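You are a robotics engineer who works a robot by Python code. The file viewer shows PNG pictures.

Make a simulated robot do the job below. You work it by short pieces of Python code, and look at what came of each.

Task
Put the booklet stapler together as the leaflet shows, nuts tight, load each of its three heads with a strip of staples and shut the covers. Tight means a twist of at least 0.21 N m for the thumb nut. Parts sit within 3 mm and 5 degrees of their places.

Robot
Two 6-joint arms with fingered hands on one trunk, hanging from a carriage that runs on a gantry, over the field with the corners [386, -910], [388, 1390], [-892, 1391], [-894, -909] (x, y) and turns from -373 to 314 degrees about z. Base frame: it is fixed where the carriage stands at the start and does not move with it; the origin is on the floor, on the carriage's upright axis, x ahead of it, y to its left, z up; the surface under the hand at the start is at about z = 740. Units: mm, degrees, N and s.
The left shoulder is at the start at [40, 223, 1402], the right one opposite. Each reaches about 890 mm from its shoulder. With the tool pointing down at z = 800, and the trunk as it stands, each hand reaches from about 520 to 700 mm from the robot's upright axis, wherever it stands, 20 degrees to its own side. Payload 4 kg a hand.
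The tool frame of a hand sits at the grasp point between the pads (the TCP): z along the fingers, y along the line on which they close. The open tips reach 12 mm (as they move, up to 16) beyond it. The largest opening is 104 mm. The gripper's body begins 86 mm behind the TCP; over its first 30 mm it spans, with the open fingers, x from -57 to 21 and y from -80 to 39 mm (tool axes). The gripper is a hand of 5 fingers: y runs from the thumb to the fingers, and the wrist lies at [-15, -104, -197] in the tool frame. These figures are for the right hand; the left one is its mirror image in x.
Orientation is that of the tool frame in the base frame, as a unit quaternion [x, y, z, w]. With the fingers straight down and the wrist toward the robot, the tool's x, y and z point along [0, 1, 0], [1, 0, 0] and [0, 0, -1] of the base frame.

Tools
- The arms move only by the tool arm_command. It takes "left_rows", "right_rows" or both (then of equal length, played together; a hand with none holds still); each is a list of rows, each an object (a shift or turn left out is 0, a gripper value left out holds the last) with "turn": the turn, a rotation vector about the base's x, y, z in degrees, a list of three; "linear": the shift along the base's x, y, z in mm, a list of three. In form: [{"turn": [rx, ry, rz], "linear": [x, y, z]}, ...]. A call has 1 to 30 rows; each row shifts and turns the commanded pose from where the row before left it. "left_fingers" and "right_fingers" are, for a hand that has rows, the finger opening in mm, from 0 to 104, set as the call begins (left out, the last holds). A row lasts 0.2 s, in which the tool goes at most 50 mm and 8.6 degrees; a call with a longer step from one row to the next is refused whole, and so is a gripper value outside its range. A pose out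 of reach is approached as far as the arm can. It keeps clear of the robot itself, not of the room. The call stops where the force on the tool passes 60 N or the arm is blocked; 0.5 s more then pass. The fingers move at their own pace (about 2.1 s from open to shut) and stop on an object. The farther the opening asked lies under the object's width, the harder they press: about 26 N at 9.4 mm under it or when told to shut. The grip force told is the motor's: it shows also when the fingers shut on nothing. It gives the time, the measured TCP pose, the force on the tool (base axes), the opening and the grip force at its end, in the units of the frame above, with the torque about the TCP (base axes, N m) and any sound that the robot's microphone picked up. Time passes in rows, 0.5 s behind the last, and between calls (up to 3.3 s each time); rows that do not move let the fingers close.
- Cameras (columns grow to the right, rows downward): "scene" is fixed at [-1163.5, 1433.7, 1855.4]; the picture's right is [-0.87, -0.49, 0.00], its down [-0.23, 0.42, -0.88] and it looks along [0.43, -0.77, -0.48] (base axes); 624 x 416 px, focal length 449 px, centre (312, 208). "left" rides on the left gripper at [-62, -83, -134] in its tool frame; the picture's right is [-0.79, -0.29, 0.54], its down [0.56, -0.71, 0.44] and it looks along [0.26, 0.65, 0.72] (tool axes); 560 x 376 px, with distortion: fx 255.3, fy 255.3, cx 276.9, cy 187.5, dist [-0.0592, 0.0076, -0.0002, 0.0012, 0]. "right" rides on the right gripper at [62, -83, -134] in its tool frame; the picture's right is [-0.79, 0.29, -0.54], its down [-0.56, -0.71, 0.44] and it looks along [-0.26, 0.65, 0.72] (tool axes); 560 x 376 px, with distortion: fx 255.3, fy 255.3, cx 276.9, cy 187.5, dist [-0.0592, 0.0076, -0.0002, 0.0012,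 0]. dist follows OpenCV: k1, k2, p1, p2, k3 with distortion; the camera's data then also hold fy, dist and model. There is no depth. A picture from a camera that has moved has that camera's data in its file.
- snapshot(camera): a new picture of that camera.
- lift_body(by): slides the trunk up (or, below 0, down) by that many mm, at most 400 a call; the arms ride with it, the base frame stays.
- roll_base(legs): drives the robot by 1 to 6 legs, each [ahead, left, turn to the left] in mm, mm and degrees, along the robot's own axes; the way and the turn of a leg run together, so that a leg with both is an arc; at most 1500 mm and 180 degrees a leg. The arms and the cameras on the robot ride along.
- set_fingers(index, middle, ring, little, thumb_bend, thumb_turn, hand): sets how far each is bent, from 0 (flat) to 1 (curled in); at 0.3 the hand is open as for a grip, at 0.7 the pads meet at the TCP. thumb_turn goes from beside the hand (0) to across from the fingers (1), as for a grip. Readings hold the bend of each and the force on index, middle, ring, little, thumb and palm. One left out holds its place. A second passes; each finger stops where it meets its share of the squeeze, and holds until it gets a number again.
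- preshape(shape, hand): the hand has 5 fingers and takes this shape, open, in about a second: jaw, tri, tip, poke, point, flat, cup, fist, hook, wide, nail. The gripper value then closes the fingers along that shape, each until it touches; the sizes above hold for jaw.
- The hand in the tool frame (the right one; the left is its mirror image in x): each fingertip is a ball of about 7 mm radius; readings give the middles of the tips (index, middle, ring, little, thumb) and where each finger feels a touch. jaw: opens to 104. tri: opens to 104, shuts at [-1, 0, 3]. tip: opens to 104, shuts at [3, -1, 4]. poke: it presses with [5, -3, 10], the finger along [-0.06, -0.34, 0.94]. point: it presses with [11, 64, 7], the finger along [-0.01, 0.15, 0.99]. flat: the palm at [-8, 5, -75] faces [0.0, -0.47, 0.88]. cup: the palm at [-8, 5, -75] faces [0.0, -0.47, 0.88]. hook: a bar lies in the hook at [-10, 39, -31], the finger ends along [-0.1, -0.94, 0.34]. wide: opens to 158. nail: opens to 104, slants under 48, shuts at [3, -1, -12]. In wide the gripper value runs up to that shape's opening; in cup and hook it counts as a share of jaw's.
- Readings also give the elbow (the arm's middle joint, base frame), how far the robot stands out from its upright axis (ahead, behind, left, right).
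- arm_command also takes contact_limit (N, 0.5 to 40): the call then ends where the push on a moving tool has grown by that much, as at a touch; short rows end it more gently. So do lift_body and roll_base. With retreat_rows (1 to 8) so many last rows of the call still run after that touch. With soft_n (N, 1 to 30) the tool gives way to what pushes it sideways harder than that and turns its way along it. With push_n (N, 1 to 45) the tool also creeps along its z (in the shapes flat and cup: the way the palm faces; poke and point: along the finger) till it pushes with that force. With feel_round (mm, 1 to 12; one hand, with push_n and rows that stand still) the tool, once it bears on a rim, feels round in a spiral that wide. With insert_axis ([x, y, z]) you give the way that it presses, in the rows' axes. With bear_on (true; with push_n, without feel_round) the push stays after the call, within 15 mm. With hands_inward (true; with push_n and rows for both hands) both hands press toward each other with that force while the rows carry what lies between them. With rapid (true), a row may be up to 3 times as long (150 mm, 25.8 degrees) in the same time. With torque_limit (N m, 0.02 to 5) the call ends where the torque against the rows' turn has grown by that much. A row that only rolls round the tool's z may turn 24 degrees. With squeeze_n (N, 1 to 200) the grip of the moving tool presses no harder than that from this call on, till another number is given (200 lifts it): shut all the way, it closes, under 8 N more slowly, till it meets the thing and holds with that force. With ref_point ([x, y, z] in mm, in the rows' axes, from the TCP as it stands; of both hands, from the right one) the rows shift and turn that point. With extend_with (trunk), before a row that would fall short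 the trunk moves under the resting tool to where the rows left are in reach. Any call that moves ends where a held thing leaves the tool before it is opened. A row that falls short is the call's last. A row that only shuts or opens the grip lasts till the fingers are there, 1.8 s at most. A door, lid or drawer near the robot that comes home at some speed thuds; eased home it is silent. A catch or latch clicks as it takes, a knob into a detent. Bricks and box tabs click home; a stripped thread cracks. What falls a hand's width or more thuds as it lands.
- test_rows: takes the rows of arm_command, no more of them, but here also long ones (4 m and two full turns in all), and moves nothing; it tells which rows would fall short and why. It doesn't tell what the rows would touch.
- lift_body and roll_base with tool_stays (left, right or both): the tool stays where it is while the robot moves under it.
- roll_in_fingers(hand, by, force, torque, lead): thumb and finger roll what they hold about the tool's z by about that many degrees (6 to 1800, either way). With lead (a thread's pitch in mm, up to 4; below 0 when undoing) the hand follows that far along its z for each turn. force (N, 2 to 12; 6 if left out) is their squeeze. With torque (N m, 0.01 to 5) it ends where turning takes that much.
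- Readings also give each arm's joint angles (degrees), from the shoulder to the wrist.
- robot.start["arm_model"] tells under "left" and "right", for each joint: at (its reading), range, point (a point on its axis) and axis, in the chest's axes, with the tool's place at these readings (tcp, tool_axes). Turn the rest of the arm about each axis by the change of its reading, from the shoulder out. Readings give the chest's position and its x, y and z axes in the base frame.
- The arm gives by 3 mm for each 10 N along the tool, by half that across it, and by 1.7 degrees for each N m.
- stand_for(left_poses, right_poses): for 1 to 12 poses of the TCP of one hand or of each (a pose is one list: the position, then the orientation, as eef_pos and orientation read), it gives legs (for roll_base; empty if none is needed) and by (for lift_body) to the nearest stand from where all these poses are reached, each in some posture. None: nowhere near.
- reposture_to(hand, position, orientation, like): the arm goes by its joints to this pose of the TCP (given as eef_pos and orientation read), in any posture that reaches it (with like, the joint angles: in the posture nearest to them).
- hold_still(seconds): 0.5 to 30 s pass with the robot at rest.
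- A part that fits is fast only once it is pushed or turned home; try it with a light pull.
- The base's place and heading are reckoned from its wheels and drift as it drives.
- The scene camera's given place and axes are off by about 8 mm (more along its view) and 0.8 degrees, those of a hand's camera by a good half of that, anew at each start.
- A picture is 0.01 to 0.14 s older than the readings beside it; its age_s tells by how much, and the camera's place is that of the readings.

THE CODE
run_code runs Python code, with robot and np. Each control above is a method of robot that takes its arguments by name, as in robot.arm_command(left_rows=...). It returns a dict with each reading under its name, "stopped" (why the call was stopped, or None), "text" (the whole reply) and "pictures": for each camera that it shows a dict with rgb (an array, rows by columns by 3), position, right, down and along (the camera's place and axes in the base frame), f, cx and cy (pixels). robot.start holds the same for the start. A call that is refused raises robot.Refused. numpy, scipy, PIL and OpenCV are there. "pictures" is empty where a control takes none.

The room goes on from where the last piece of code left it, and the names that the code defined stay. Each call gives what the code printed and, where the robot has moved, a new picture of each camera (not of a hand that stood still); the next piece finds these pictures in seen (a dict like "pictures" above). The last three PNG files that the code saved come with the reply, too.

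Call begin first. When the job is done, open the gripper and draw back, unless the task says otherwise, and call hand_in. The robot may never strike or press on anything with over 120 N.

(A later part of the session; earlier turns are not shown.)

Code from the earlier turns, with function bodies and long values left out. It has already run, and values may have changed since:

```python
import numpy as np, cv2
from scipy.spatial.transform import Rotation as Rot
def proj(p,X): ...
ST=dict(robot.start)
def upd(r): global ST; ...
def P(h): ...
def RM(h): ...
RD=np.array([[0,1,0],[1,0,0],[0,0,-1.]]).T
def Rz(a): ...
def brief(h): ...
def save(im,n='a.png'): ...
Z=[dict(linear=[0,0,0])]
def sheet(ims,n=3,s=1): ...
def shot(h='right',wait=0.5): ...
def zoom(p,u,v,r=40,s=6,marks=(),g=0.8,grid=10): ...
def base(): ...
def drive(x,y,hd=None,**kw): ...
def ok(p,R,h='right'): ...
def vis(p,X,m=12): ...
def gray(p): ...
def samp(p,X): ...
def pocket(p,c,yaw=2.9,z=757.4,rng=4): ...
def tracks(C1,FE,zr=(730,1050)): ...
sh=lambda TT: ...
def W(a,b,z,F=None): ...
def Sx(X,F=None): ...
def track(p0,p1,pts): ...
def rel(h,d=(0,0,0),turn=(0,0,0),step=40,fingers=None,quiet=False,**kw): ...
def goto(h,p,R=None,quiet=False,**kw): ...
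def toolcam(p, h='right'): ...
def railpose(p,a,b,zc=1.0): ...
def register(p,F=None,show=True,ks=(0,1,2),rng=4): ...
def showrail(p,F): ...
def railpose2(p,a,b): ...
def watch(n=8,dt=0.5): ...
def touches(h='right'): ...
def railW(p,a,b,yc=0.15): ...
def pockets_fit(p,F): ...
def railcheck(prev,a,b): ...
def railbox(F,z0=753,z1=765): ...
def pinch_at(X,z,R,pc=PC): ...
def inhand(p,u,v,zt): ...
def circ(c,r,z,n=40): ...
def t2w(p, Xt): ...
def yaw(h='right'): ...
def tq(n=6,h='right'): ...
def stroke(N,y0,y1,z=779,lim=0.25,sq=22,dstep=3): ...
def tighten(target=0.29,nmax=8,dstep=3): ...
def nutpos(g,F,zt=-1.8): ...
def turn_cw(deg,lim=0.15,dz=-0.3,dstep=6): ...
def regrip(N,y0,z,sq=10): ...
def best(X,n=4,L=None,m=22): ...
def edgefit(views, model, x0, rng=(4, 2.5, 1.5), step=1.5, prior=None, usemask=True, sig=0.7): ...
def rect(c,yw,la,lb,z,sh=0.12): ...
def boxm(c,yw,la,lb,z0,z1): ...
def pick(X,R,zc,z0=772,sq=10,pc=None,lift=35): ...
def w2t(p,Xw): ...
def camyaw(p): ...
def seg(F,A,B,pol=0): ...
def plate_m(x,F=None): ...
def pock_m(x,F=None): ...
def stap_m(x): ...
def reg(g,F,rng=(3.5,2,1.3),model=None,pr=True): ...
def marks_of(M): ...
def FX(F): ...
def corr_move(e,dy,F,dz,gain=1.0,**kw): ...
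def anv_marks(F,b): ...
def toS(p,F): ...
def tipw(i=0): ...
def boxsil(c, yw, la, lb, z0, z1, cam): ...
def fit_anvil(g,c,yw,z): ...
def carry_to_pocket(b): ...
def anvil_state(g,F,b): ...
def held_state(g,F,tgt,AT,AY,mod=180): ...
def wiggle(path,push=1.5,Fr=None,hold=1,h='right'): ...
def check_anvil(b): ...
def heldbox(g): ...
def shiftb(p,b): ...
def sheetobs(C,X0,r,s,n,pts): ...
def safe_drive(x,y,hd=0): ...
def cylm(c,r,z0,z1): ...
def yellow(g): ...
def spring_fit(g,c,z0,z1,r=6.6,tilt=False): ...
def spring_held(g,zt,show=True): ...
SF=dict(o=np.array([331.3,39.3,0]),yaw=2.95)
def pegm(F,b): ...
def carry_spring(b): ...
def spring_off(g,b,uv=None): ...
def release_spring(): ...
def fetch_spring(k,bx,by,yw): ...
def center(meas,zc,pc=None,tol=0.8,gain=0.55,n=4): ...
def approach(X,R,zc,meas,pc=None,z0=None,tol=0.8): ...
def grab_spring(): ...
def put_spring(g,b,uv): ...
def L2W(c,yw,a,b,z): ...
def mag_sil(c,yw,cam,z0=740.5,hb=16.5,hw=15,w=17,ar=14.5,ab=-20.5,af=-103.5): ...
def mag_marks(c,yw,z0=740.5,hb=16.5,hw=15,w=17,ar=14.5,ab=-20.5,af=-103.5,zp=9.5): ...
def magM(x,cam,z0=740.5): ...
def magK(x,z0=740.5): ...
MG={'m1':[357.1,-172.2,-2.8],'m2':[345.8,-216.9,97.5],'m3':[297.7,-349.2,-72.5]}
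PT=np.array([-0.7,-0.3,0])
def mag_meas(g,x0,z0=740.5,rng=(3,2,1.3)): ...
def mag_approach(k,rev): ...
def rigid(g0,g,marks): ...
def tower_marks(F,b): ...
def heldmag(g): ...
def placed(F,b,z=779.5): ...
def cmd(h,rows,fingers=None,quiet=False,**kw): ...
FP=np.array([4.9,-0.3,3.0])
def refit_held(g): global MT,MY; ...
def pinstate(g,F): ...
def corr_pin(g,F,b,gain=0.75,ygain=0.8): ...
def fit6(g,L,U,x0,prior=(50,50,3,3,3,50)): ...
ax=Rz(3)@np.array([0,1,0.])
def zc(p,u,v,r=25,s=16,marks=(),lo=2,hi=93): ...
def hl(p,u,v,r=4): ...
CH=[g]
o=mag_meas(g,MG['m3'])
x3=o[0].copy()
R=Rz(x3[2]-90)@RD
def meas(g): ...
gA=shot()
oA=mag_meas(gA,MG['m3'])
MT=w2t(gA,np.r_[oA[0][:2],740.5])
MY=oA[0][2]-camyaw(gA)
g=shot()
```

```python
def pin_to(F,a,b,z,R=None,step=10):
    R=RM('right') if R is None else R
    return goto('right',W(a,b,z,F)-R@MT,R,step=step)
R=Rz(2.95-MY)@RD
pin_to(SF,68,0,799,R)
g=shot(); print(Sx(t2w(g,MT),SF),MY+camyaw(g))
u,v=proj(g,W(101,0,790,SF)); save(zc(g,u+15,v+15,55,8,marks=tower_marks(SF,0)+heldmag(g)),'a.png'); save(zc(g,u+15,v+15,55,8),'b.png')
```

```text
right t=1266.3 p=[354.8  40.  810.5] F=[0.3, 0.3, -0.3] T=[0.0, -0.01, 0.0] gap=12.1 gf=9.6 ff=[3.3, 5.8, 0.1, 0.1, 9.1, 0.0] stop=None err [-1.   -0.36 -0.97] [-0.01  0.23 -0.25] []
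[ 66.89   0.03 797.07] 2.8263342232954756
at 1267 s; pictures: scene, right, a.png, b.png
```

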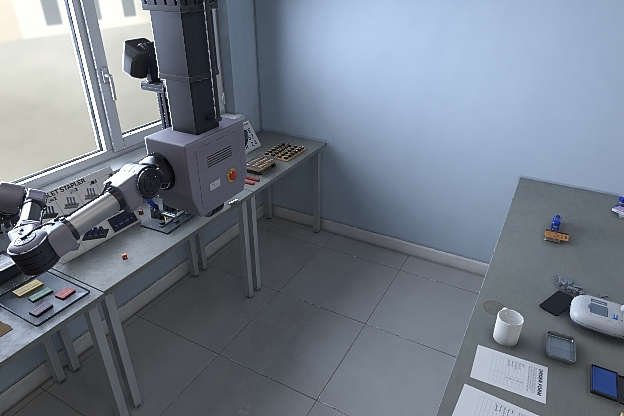

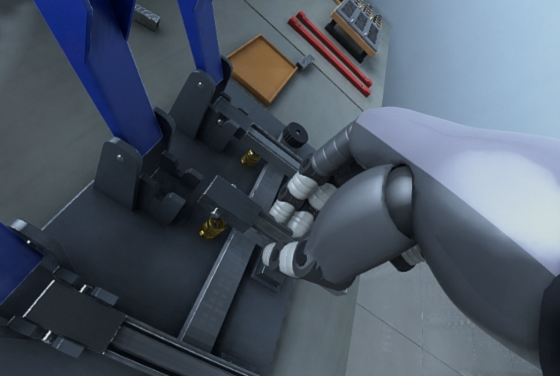

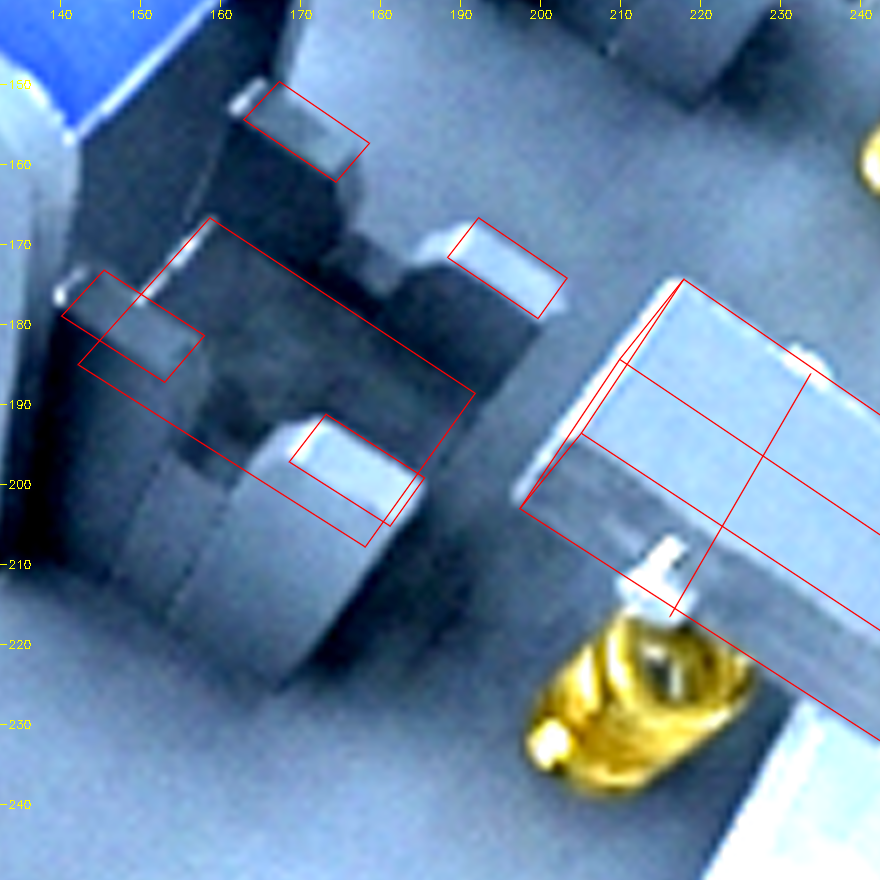

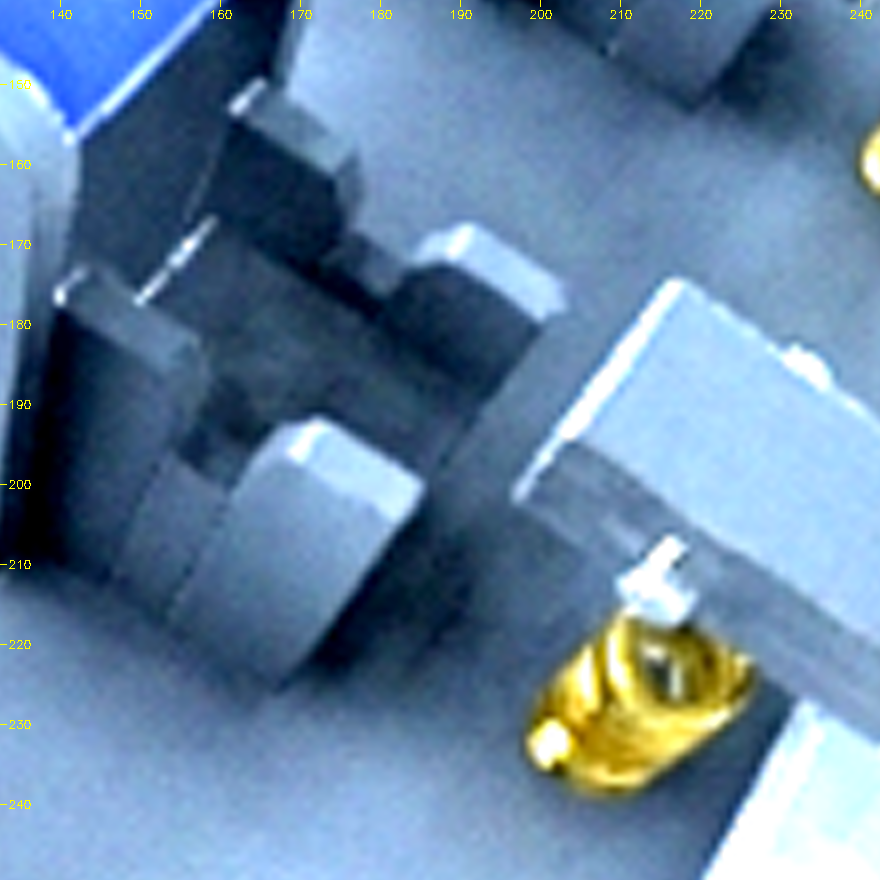

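```python
MT=MT+np.array([1.0,0,0])
pin_to(SF,101.3,0.2,798.5,R)
g=shot(); print(Sx(t2w(g,MT),SF),MY+camyaw(g),hl(g,215,211))
save(zc(g,218,212,30,15),'a.png'); save(zc(g,218,212,30,15,marks=tower_marks(SF,0)+heldmag(g)),'b.png')
```

```text
right t=1268.9 p=[390.4  41.6 809.5] F=[-0.9, 0.1, -0.1] T=[-0.02, -0.02, -0.03] gap=12.1 gf=9.3 ff=[3.4, 5.8, 0.0, 0.0, 9.2, 0.1] stop=None err [ 2.35 -0.62 -1.47] [ 0.12 -0.11  0.32] []
[102.48   1.4  798.41] 3.196983168268133 [214.5 210.4]
at 1269 s; pictures: scene, right, a.png, b.png
```

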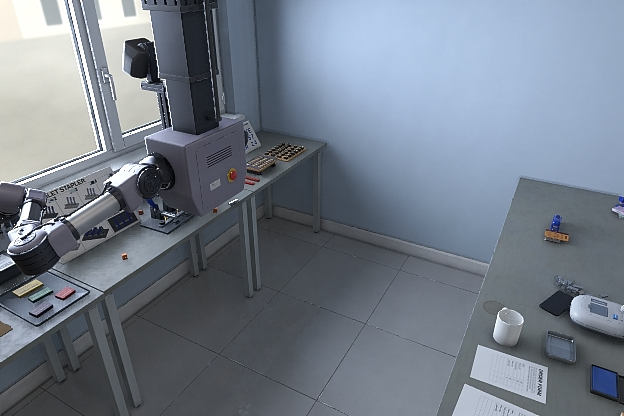

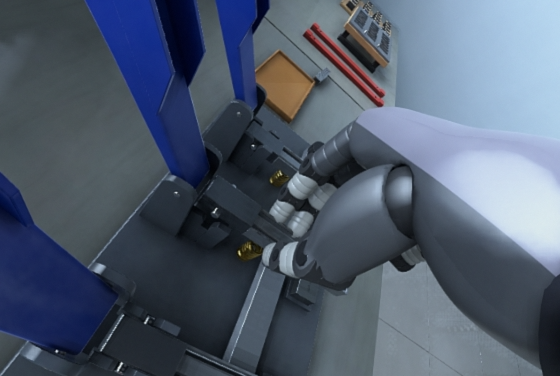

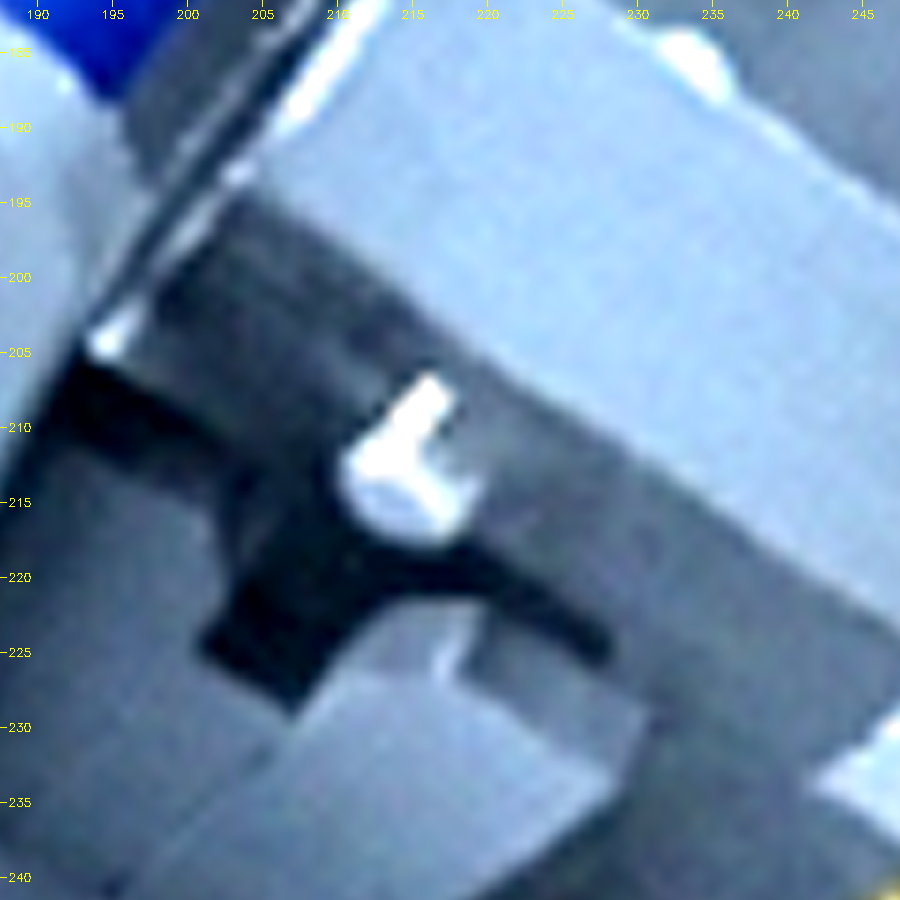

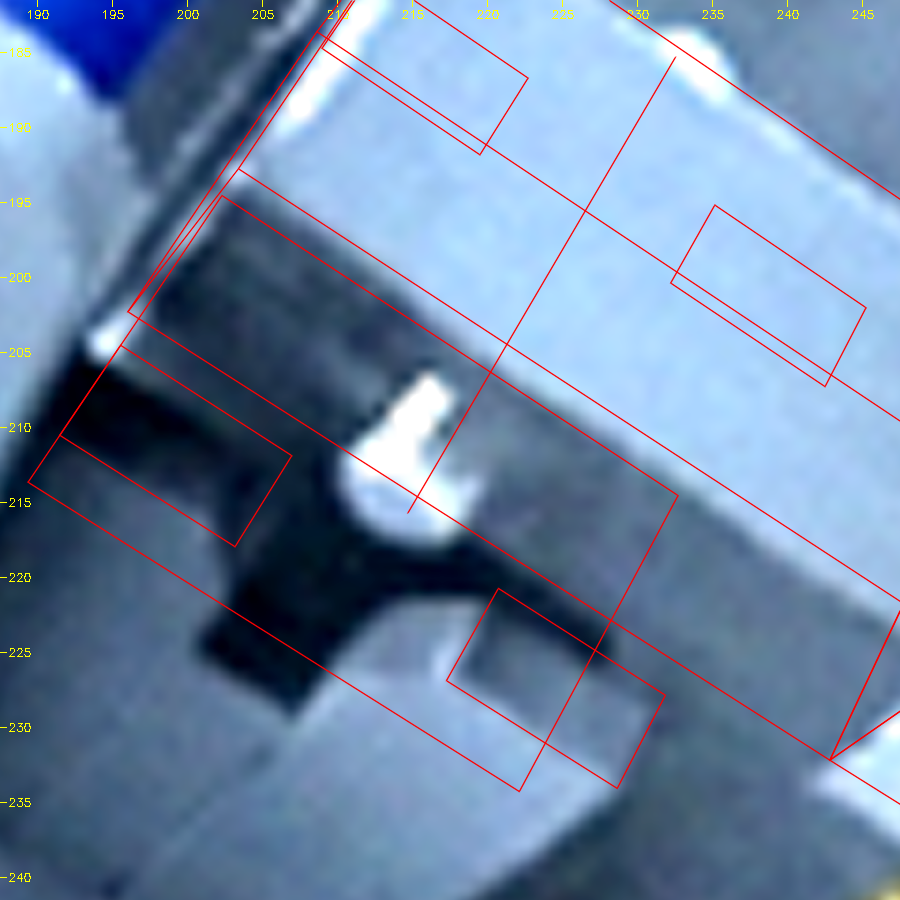

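```python
cmd('right',[dict(linear=[-0.2,-0.8,0])]*2+Z,quiet=True)
rel('right',[0,0,-6],step=1); g=shot(); print(Sx(t2w(g,MT),SF),hl(g,216,210),tq(3))
save(zc(g,218,212,30,15),'a.png')
```

```text
right t=1271.7 p=[389.8  40.3 805.2] F=[-0.6, 0.5, 1.4] T=[-0.03, -0.05, 0.02] gap=12.2 gf=9.1 ff=[3.8, 5.5, 0.0, 0.1, 9.2, 0.0] stop=None right joints allow a turn about the tool's z of: [60.0, -200.0]
[102.38  -1.65 793.56] [216.23 208.99] (array([-0.01, -0.05,  0.02]), array([-0.55,  0.16,  0.7 ]))
at 1274 s; pictures: scene, right, a.png
```

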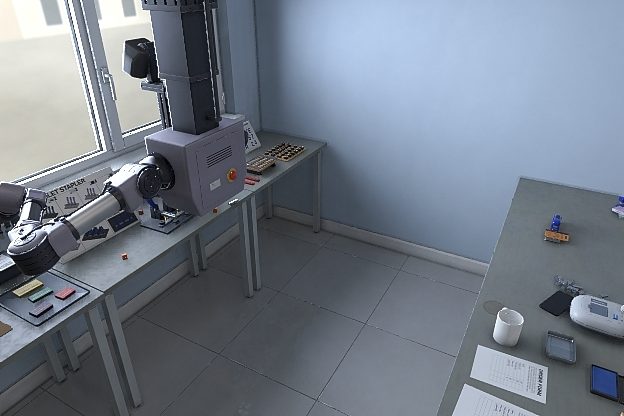

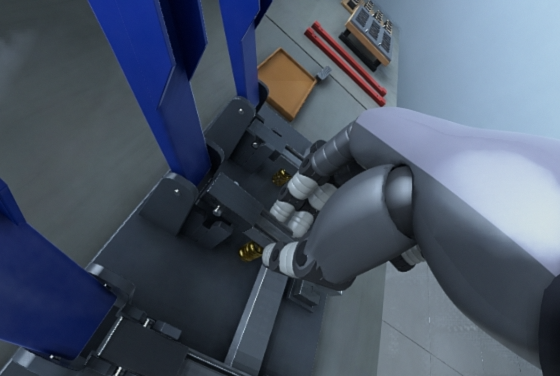

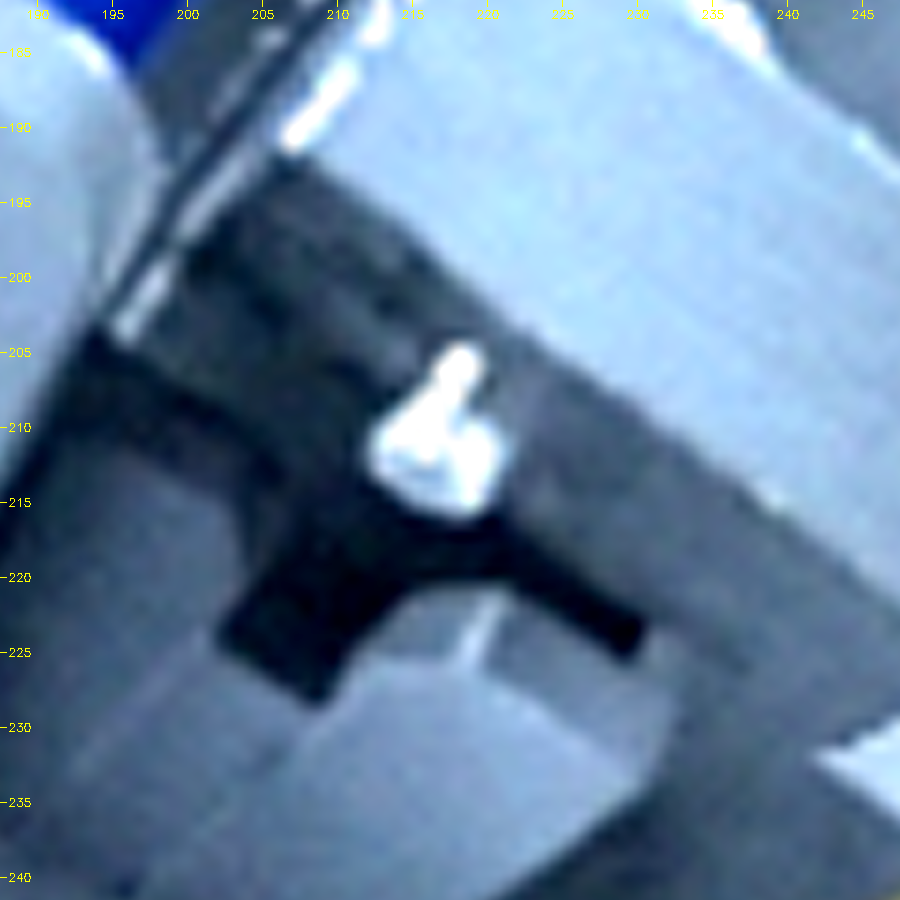

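```python
ims=[]; pu=np.array([216,209])
for i in range(4):
    cmd('right',[dict(linear=[-0.05,0.4,-0.2])]*2+Z,quiet=True)
    g=shot(); pu=hl(g,*pu,r=5); T_,F_=tq(3); print(i,P('right'),T_,F_,pu)
    ims.append(zc(g,218,212,25,9))
    if T_[1]>-0.022: break
save(sheet(ims,2),'a.png')
```

```text
0 [388.   42.  804.1] [-0.03 -0.06 -0.  ] [ 0.13 -0.62  1.02] [217.02 207.4 ]
1 [388.7  42.4 804.4] [-0.04 -0.04 -0.  ] [ 0.12 -0.65  1.18] [217.07 207.42]
2 [388.8  43.4 803.2] [-0.01  0.    0.  ] [ 0.04 -0.57 -0.46] [214.75 210.13]
at 1282 s; pictures: scene, a.png
```

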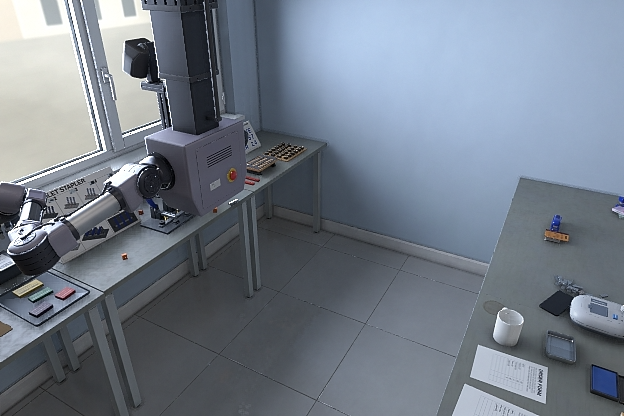

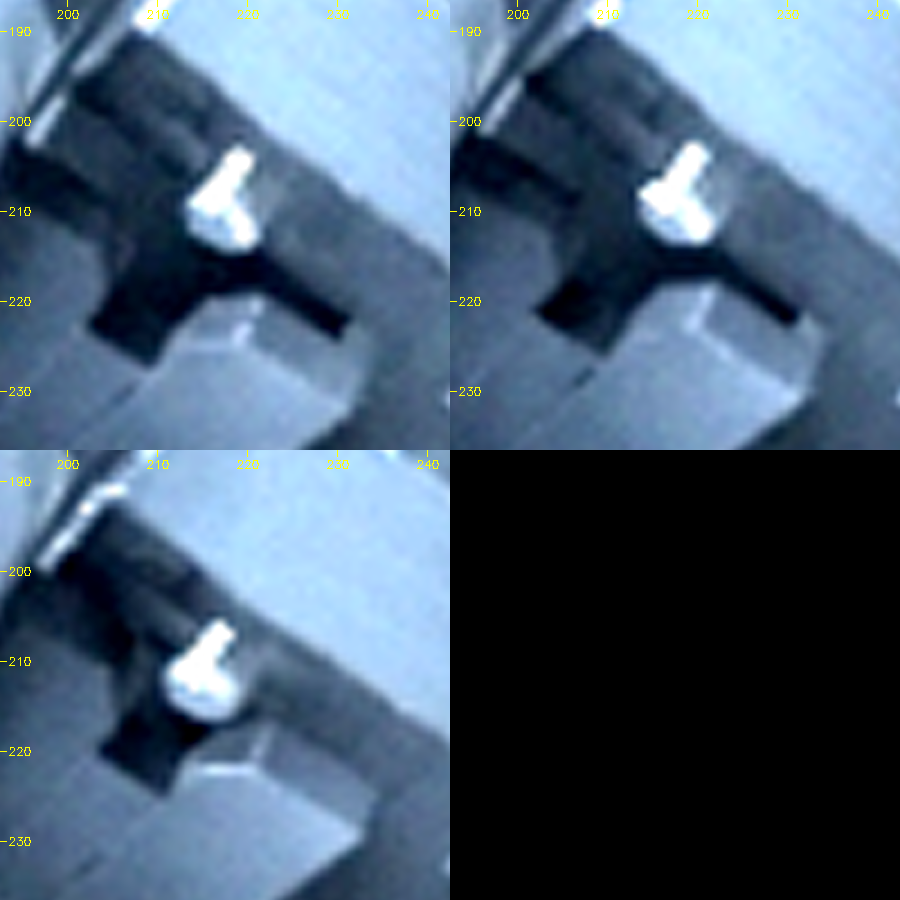

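```python
rel('right',[0,-0.4,-14],step=0.8,contact_limit=2)
g=shot(); print(hl(g,215,210),tq(3)); save(zc(g,218,212,30,12),'a.png')
```

```text
!! heard: snap 1285.5
right t=1285.5 p=[388.3  42.3 794.4] F=[0.9, -0.8, -0.3] T=[0.01, 0.0, 0.03] gap=12.8 gf=9.2 ff=[4.1, 5.7, 0.0, 0.0, 8.8, 0.0] stop=stopped in row 15 (right hand): the force on the tool changed by as much as was asked; the commanded pose now lies on the row's line, as far along as the tool got right joints allow a turn about the tool's z of: [60.0, -190.0] | heard: snap | stopped in row 15 (right hand): the force on the tool changed by as much as was asked; the commanded pose now lies on the row's line, as far along as the tool got
[216.25 209.04] (array([ 0.01, -0.02,  0.02]), array([ 0.51, -0.74, -0.09]))
at 1288 s; pictures: scene, right, a.png
```

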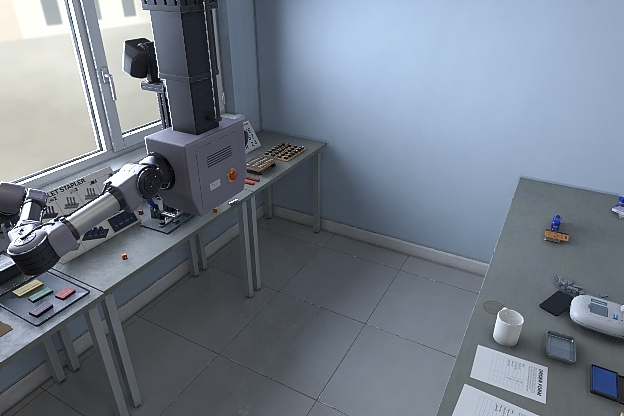

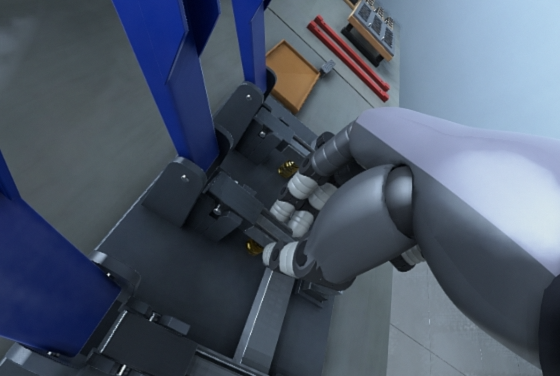

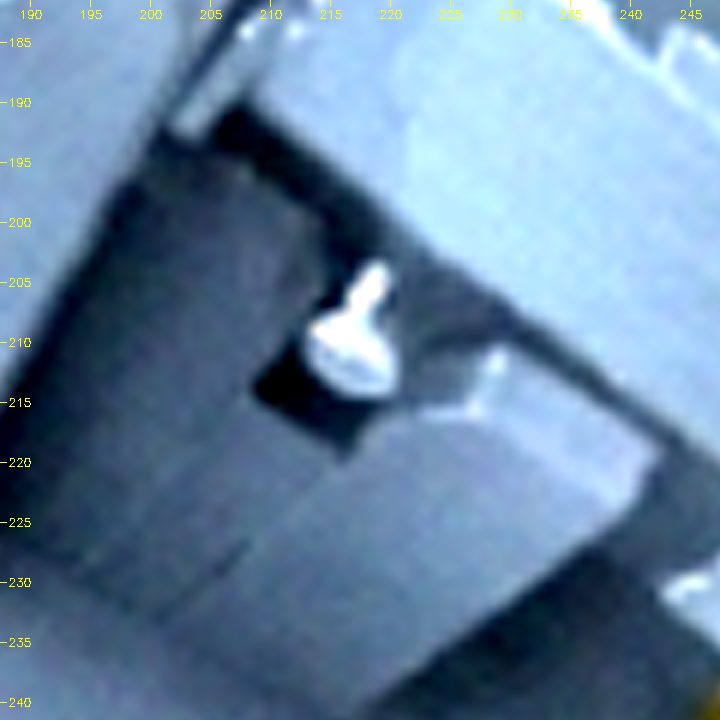

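```python
r=cmd('right',Z*10,push_n=4,insert_axis=[0,0,-1])
g=shot(); print(hl(g,215,210)); save(zc(g,218,212,30,12),'a.png')
```

```text
right t=1289.8 p=[388.7  43.4 792.8] F=[-1.3, 0.9, 4.9] T=[0.0, -0.03, 0.0] gap=12.8 gf=8.6 ff=[3.7, 5.6, 0.1, 0.1, 9.8, 0.0] stop=None right joints allow a turn about the tool's z of: [60.0, -190.0]
[216.9  208.93]
at 1290 s; pictures: scene, a.png
```

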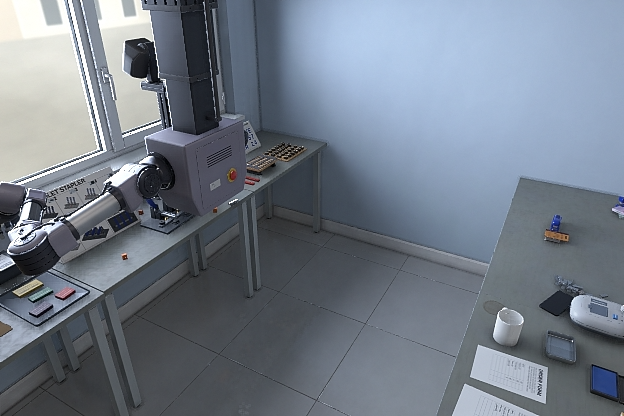

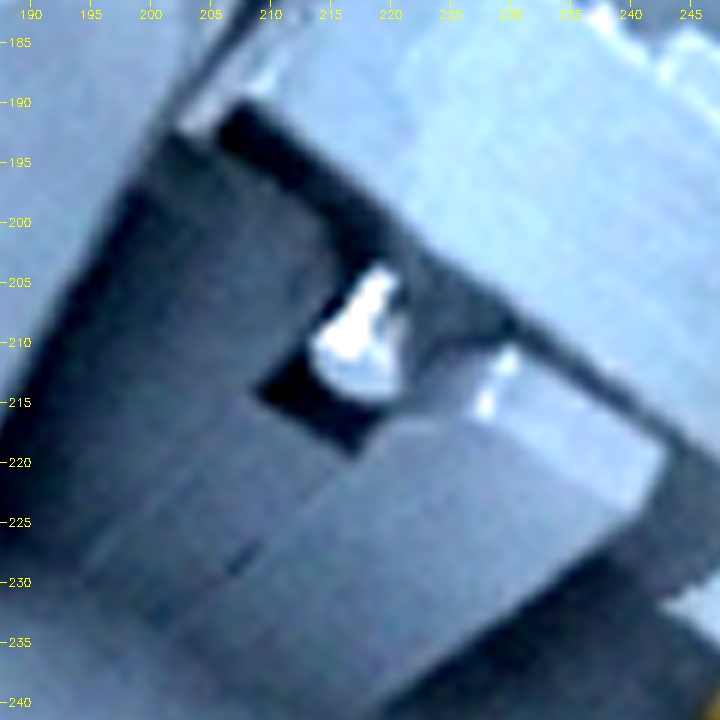

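```python
rel('right',[0,0,1.2],quiet=True)
cmd('right',Z*3,fingers=30)
rel('right',[-5,0,28],step=5)
goto('right',np.array([345.2,125.2,834.9])+Rz(2.95)@np.array([0,-85,0]),Rz(-87)@RD,step=10)
g=shot(); CH.append(g)
save(np.hstack([zc(CH[1],155,200,35,8),zc(g,155,200,35,8)]),'a.png')
save(np.hstack([zoom(CH[1],200,215,80,4,g=0.6),zoom(g,200,215,80,4,g=0.6)]),'b.png')
```

```text
right t=1292.4 p=[387.3  42.8 792.1] F=[-0.1, 0.4, 0.4] T=[0.01, -0.01, 0.0] gap=30.1 gf=0.1 ff=[0.0, 0.0, 0.0, 0.0, 0.1, 0.0] stop=None right joints allow a turn about the tool's z of: [60.0, -190.0]
right t=1294.0 p=[383.9  43.5 821.2] F=[-0.2, -0.8, 0.1] T=[0.02, 0.0, -0.03] gap=30.1 gf=0.1 ff=[0.0, 0.1, 0.0, 0.1, 0.0, 0.0] stop=None right joints allow a turn about the tool's z of: [80.0, -210.0]
right t=1296.2 p=[349.1  40.9 834.6] F=[-0.7, 0.5, 0.4] T=[0.0, -0.02, -0.02] gap=30.1 gf=0.0 ff=[0.0, 0.0, 0.1, 0.0, 0.0, 0.1] stop=None err [-0.47  0.59 -0.3 ] [ 0.    0.   -0.25] []
at 1297 s; pictures: scene, right, a.png, b.png
```

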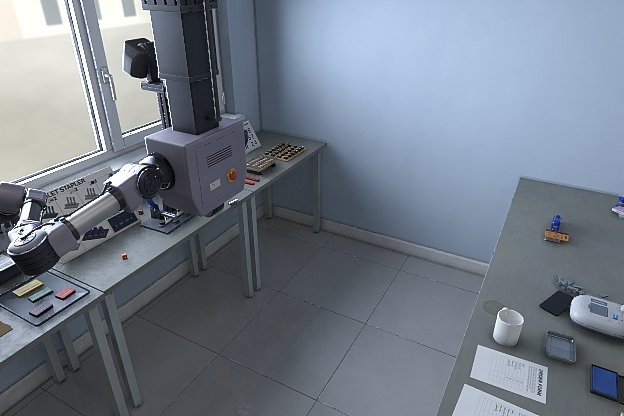

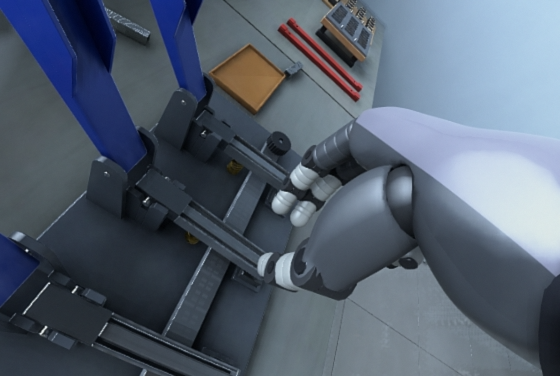

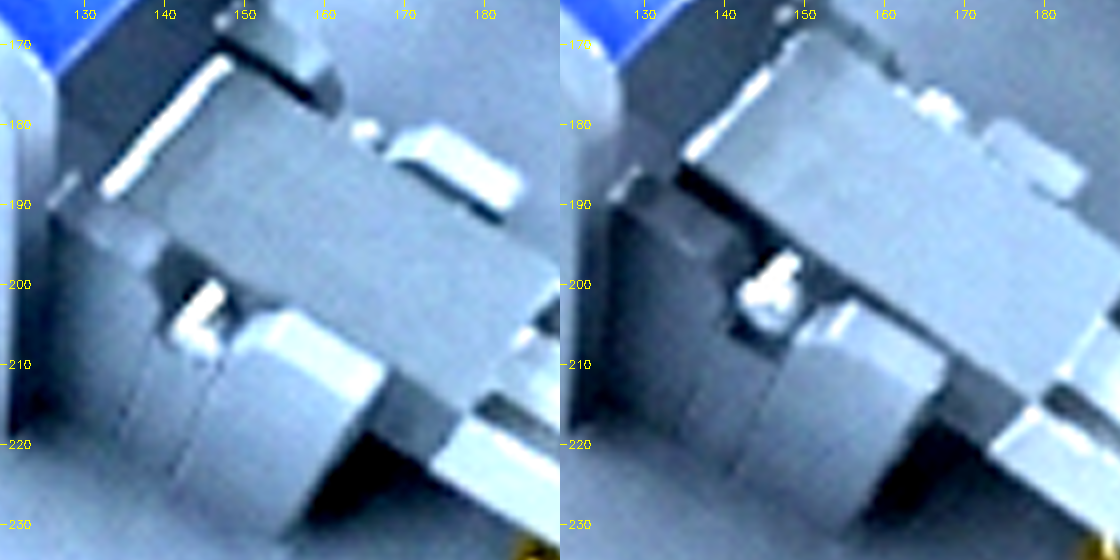

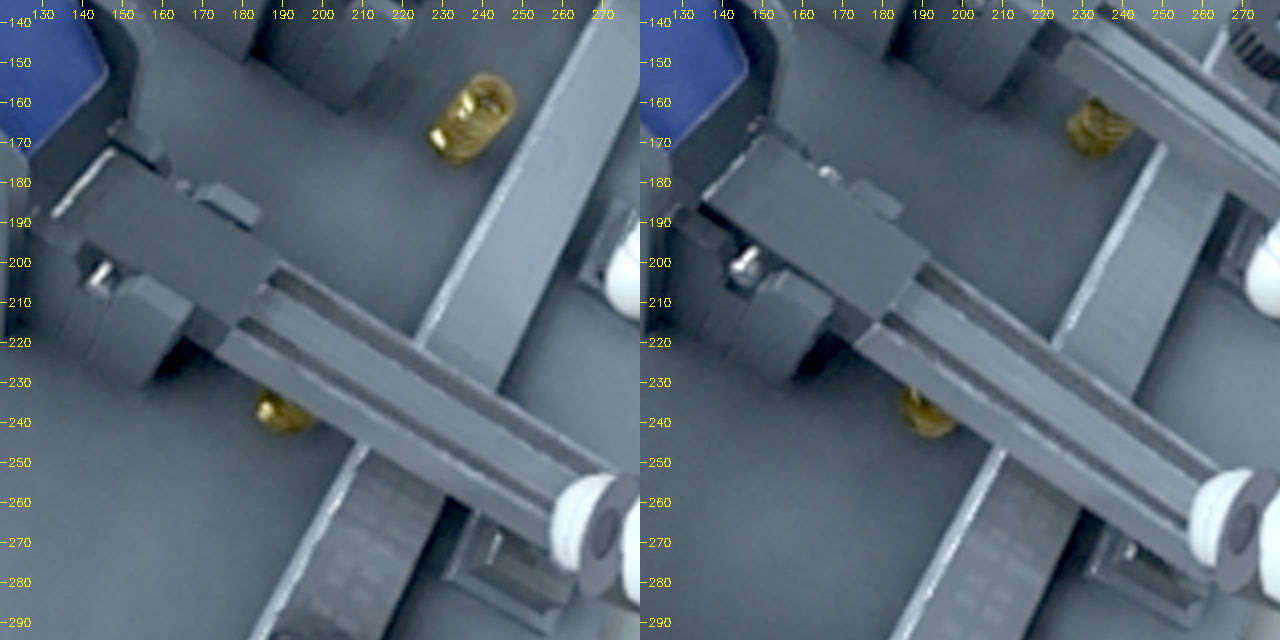

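```python
rel('right',[-10,0,10],quiet=True)
upd(robot.preshape(shape='poke',hand='right')); upd(robot.hold_still(seconds=2))
print(ST['right_fingertips'],FP)
Rp=Rot.from_rotvec(np.radians(-14)*ax).as_matrix()@Rz(-87)@RD
tp=np.array(ST['right_fingertips'][0]); print(ok(W(96,0,815,SF)-Rp@FP,Rp))
goto('right',W(75,0,825,SF)-Rp@FP,Rp,step=10)
g=shot(); save(zoom(g,230,200,90,5,g=0.6,marks=[W(97,0,797,SF)]),'a.png')
```

```text
[[4.8, -0.7, 3.0], [-10.7, -3.1, -47.3], [-25.9, -6.9, -56.3], [-42.1, -9.9, -61.6], [6.3, -2.8, -41.5]] [ 4.9 -0.3  3. ]
(True, [22.0, -2.0, 0.0, 72.0, -39.0, -80.0, 94.0], np.float64(0.0))
right t=1303.5 p=[401.8  42.3 825.2] F=[-0.2, 0.0, 0.7] T=[0.01, -0.02, 0.02] gap=0.3 gf=0.1 ff=[0.1, 0.0, 0.0, 0.0, 0.0, 0.0] stop=None err [ 1.06 -0.27 -1.53] [-0.01 -0.02 -0.11] []
at 1304 s; pictures: scene, right, a.png
```

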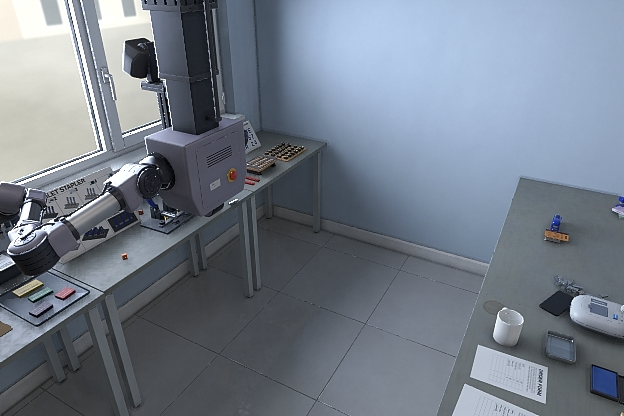

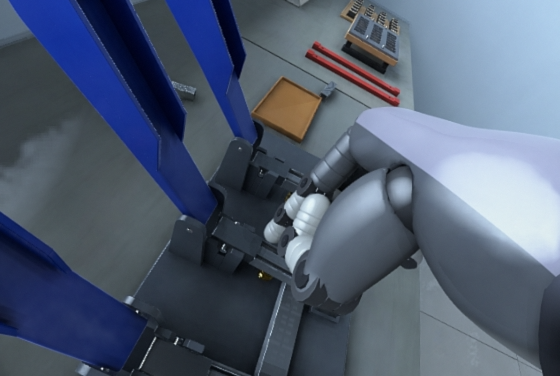

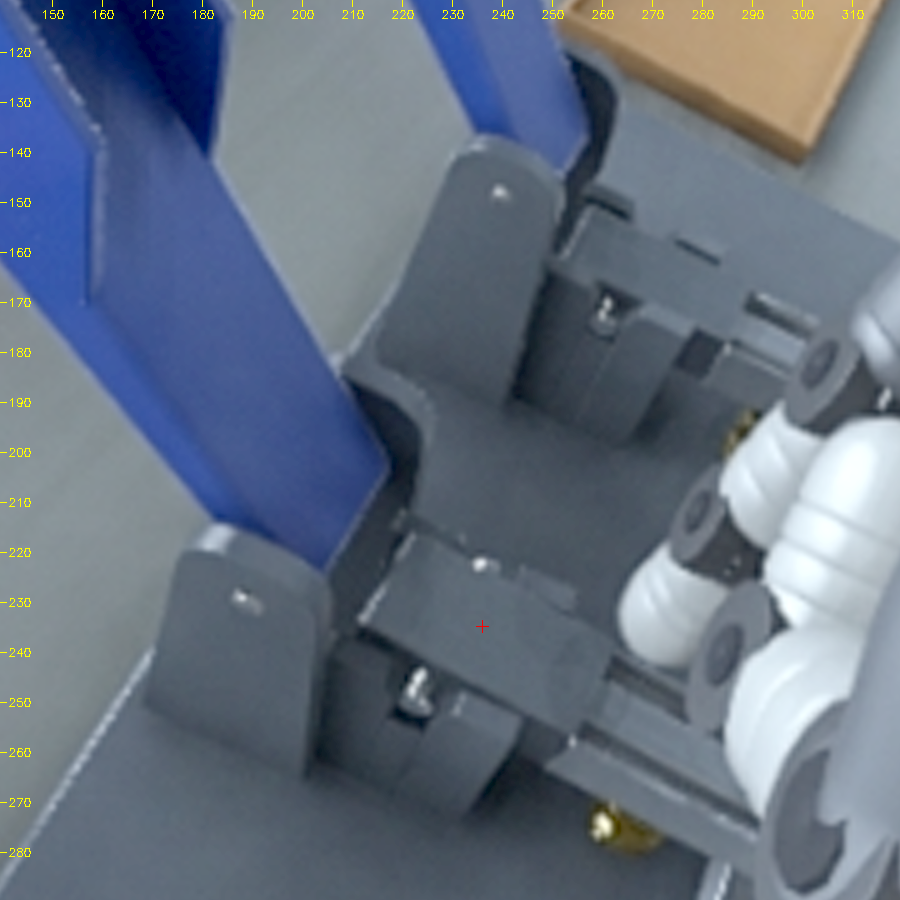

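```python
goto('right',W(97,0.3,812,SF)-Rp@FP,Rp,step=6)
rel('right',[0,0,-12],step=0.8,contact_limit=1.5); print(Sx(tipw(),SF))
g0=shot()
r=cmd('right',Z*10,push_n=5,insert_axis=[0,0,-1]); print(Sx(tipw(),SF))
g=shot(); u,v=proj(g,W(101,12,788,SF))
save(np.hstack([zc(g0,u,v,30,9),zc(g,u,v,30,9)]),'a.png')
```

```text
right t=1306.0 p=[423.6  43.5 814.3] F=[-0.3, -0.6, -0.3] T=[0.0, -0.02, -0.01] gap=0.3 gf=0.1 ff=[0.0, 0.1, 0.0, 0.1, 0.0, 0.0] stop=None err [ 0.9  -0.51  0.57] [-0.05 -0.02  0.23] []
right t=1309.0 p=[421.5  43.4 807.1] F=[-0.7, 0.9, 2.3] T=[0.01, -0.03, -0.01] gap=0.3 gf=0.0 ff=[2.0, 0.0, 0.1, 0.0, 0.0, 0.0] stop=stopped in row 12 (right hand): the force on the tool changed by as much as was asked; the commanded pose now lies on the row's line, as far along as the tool got right joints allow a turn about the tool's z of: [90.0, -250.0] | stopped in row 12 (right hand): the force on the tool changed by as much as was asked; the commanded pose now lies on the row's line, as far along as the tool got
[ 95.67   0.2  805.35]
right t=1312.0 p=[422.9  43.1 805.8] F=[-1.5, 1.5, 4.8] T=[0.0, -0.01, 0.02] gap=0.3 gf=0.0 ff=[4.8, 0.1, 0.0, 0.0, 0.0, 0.0] stop=None right joints allow a turn about the tool's z of: [90.0, -230.0]
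[ 98.13  -1.46 803.92]
at 1312 s; pictures: scene, right, a.png
```

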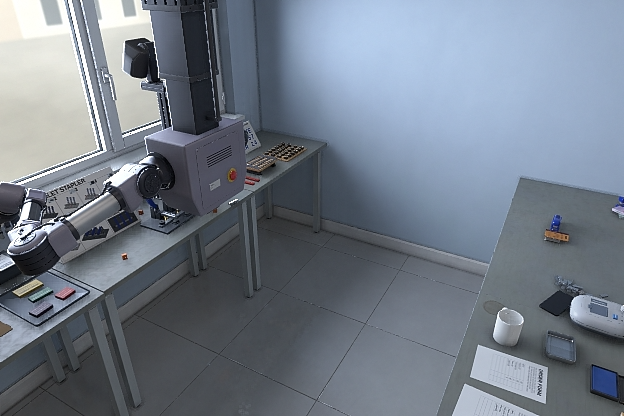

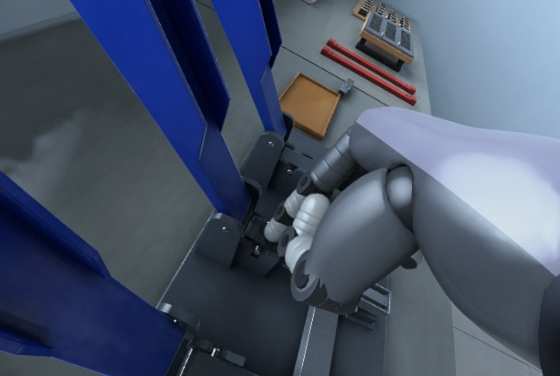

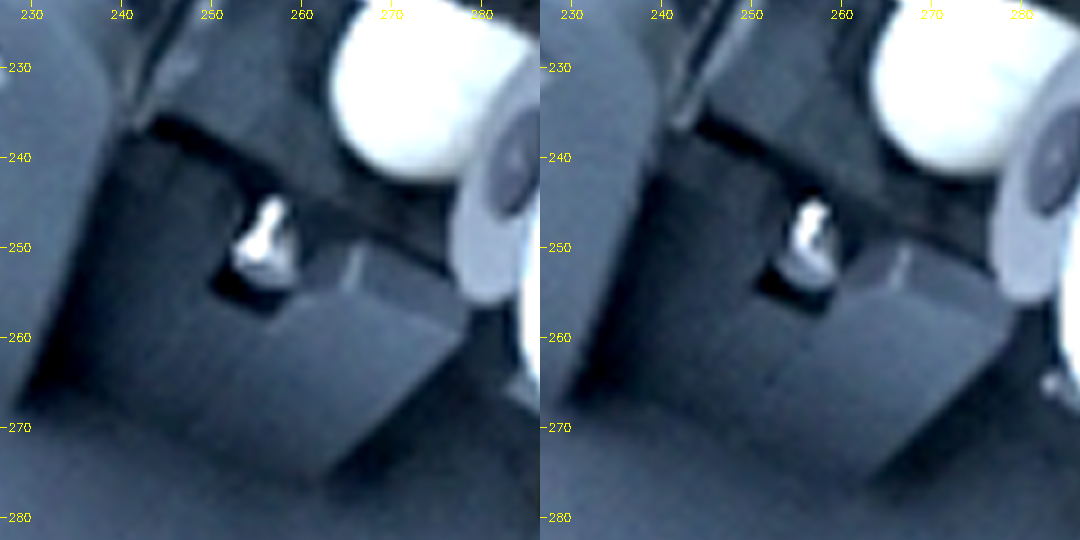

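```python
ims=[]
for f in(10,16):
    r=cmd('right',Z*10,push_n=f,insert_axis=[0,0,-1]); print(Sx(tipw(),SF))
    g=shot(); u,v=proj(g,W(101,12,788,SF)); ims.append(zc(g,u,v,30,9))
    if 'heard' in r['text']: break
save(np.hstack(ims),'a.png')
```

```text
right t=1315.0 p=[423.5  42.2 805.3] F=[-2.2, -0.3, 9.1] T=[-0.04, -0.01, -0.02] gap=0.3 gf=0.0 ff=[9.3, 0.1, 0.0, 0.0, 0.0, 0.0] stop=None right joints allow a turn about the tool's z of: [90.0, -220.0]
[ 97.52  -1.82 804.79]
right t=1317.6 p=[424.1  36.5 802.1] F=[-0.5, -7.5, 15.6] T=[0.01, 0.0, 0.0] gap=0.3 gf=0.1 ff=[15.7, 0.0, 0.1, 0.1, 0.0, 0.1] stop=None right joints allow a turn about the tool's z of: [90.0, -220.0]
[ 96.66  -0.24 803.95]
at 1318 s; pictures: scene, right, a.png
```

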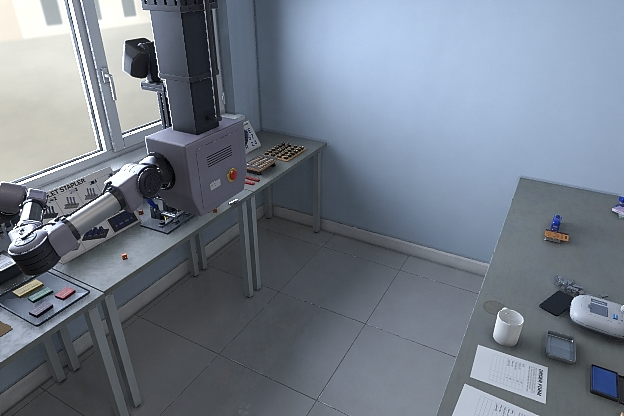

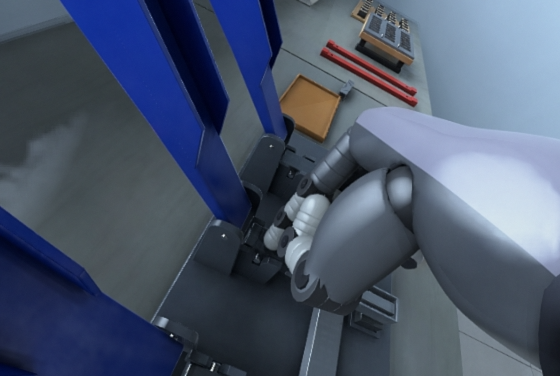

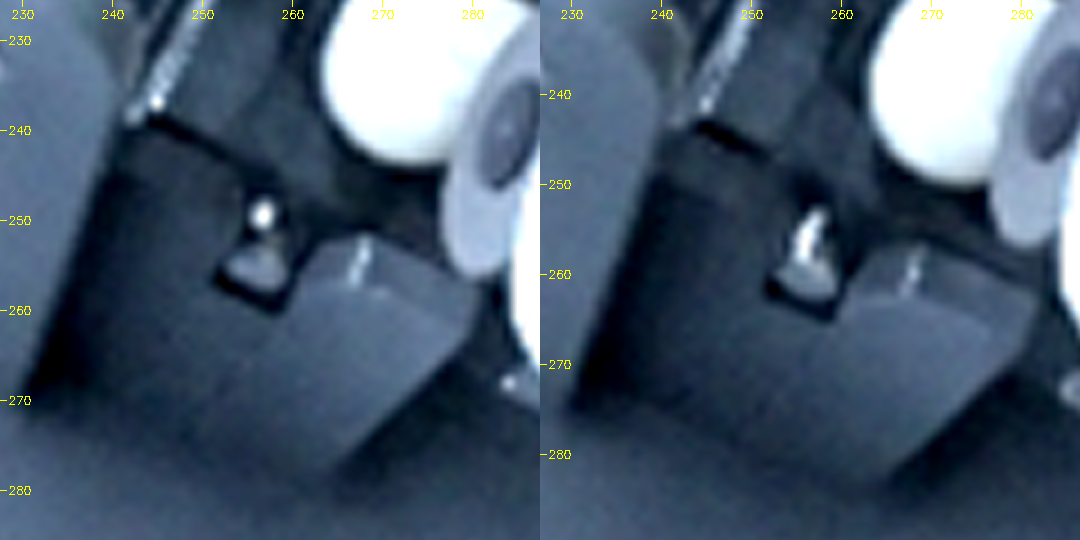

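```python
rel('right',[0,4,6],step=1.5); rel('right',[0,0,6],step=2)
cmd('right',Z*3)
g=shot(); u,v=proj(g,W(101,12,788,SF)); u0,v0=proj(g0,W(101,12,788,SF))
save(np.hstack([zc(g0,u0,v0,30,9),zc(g,u,v,30,9)]),'a.png')
```

```text
right t=1319.6 p=[423.1  43.4 802. ] F=[0.1, -4.5, 7.8] T=[-0.02, -0.04, -0.02] gap=0.3 gf=0.0 ff=[8.3, 0.0, 0.0, 0.1, 0.0, 0.1] stop=None right joints allow a turn about the tool's z of: [90.0, -220.0]
!! heard: pop 1320.6
right t=1320.6 p=[423.2  46.9 803.8] F=[0.2, -0.3, 0.5] T=[-0.03, 0.03, 0.0] gap=0.3 gf=0.2 ff=[0.1, 0.0, 0.0, 0.1, 0.0, 0.0] stop=None right joints allow a turn about the tool's z of: [90.0, -250.0] | heard: pop
right t=1321.2 p=[423.3  46.8 803.9] F=[0.2, 0.1, 0.1] T=[0.01, 0.0, 0.01] gap=0.3 gf=0.1 ff=[0.0, 0.0, 0.0, 0.0, 0.1, 0.0] stop=None right joints allow a turn about the tool's z of: [90.0, -250.0]
at 1322 s; pictures: scene, right, a.png
```

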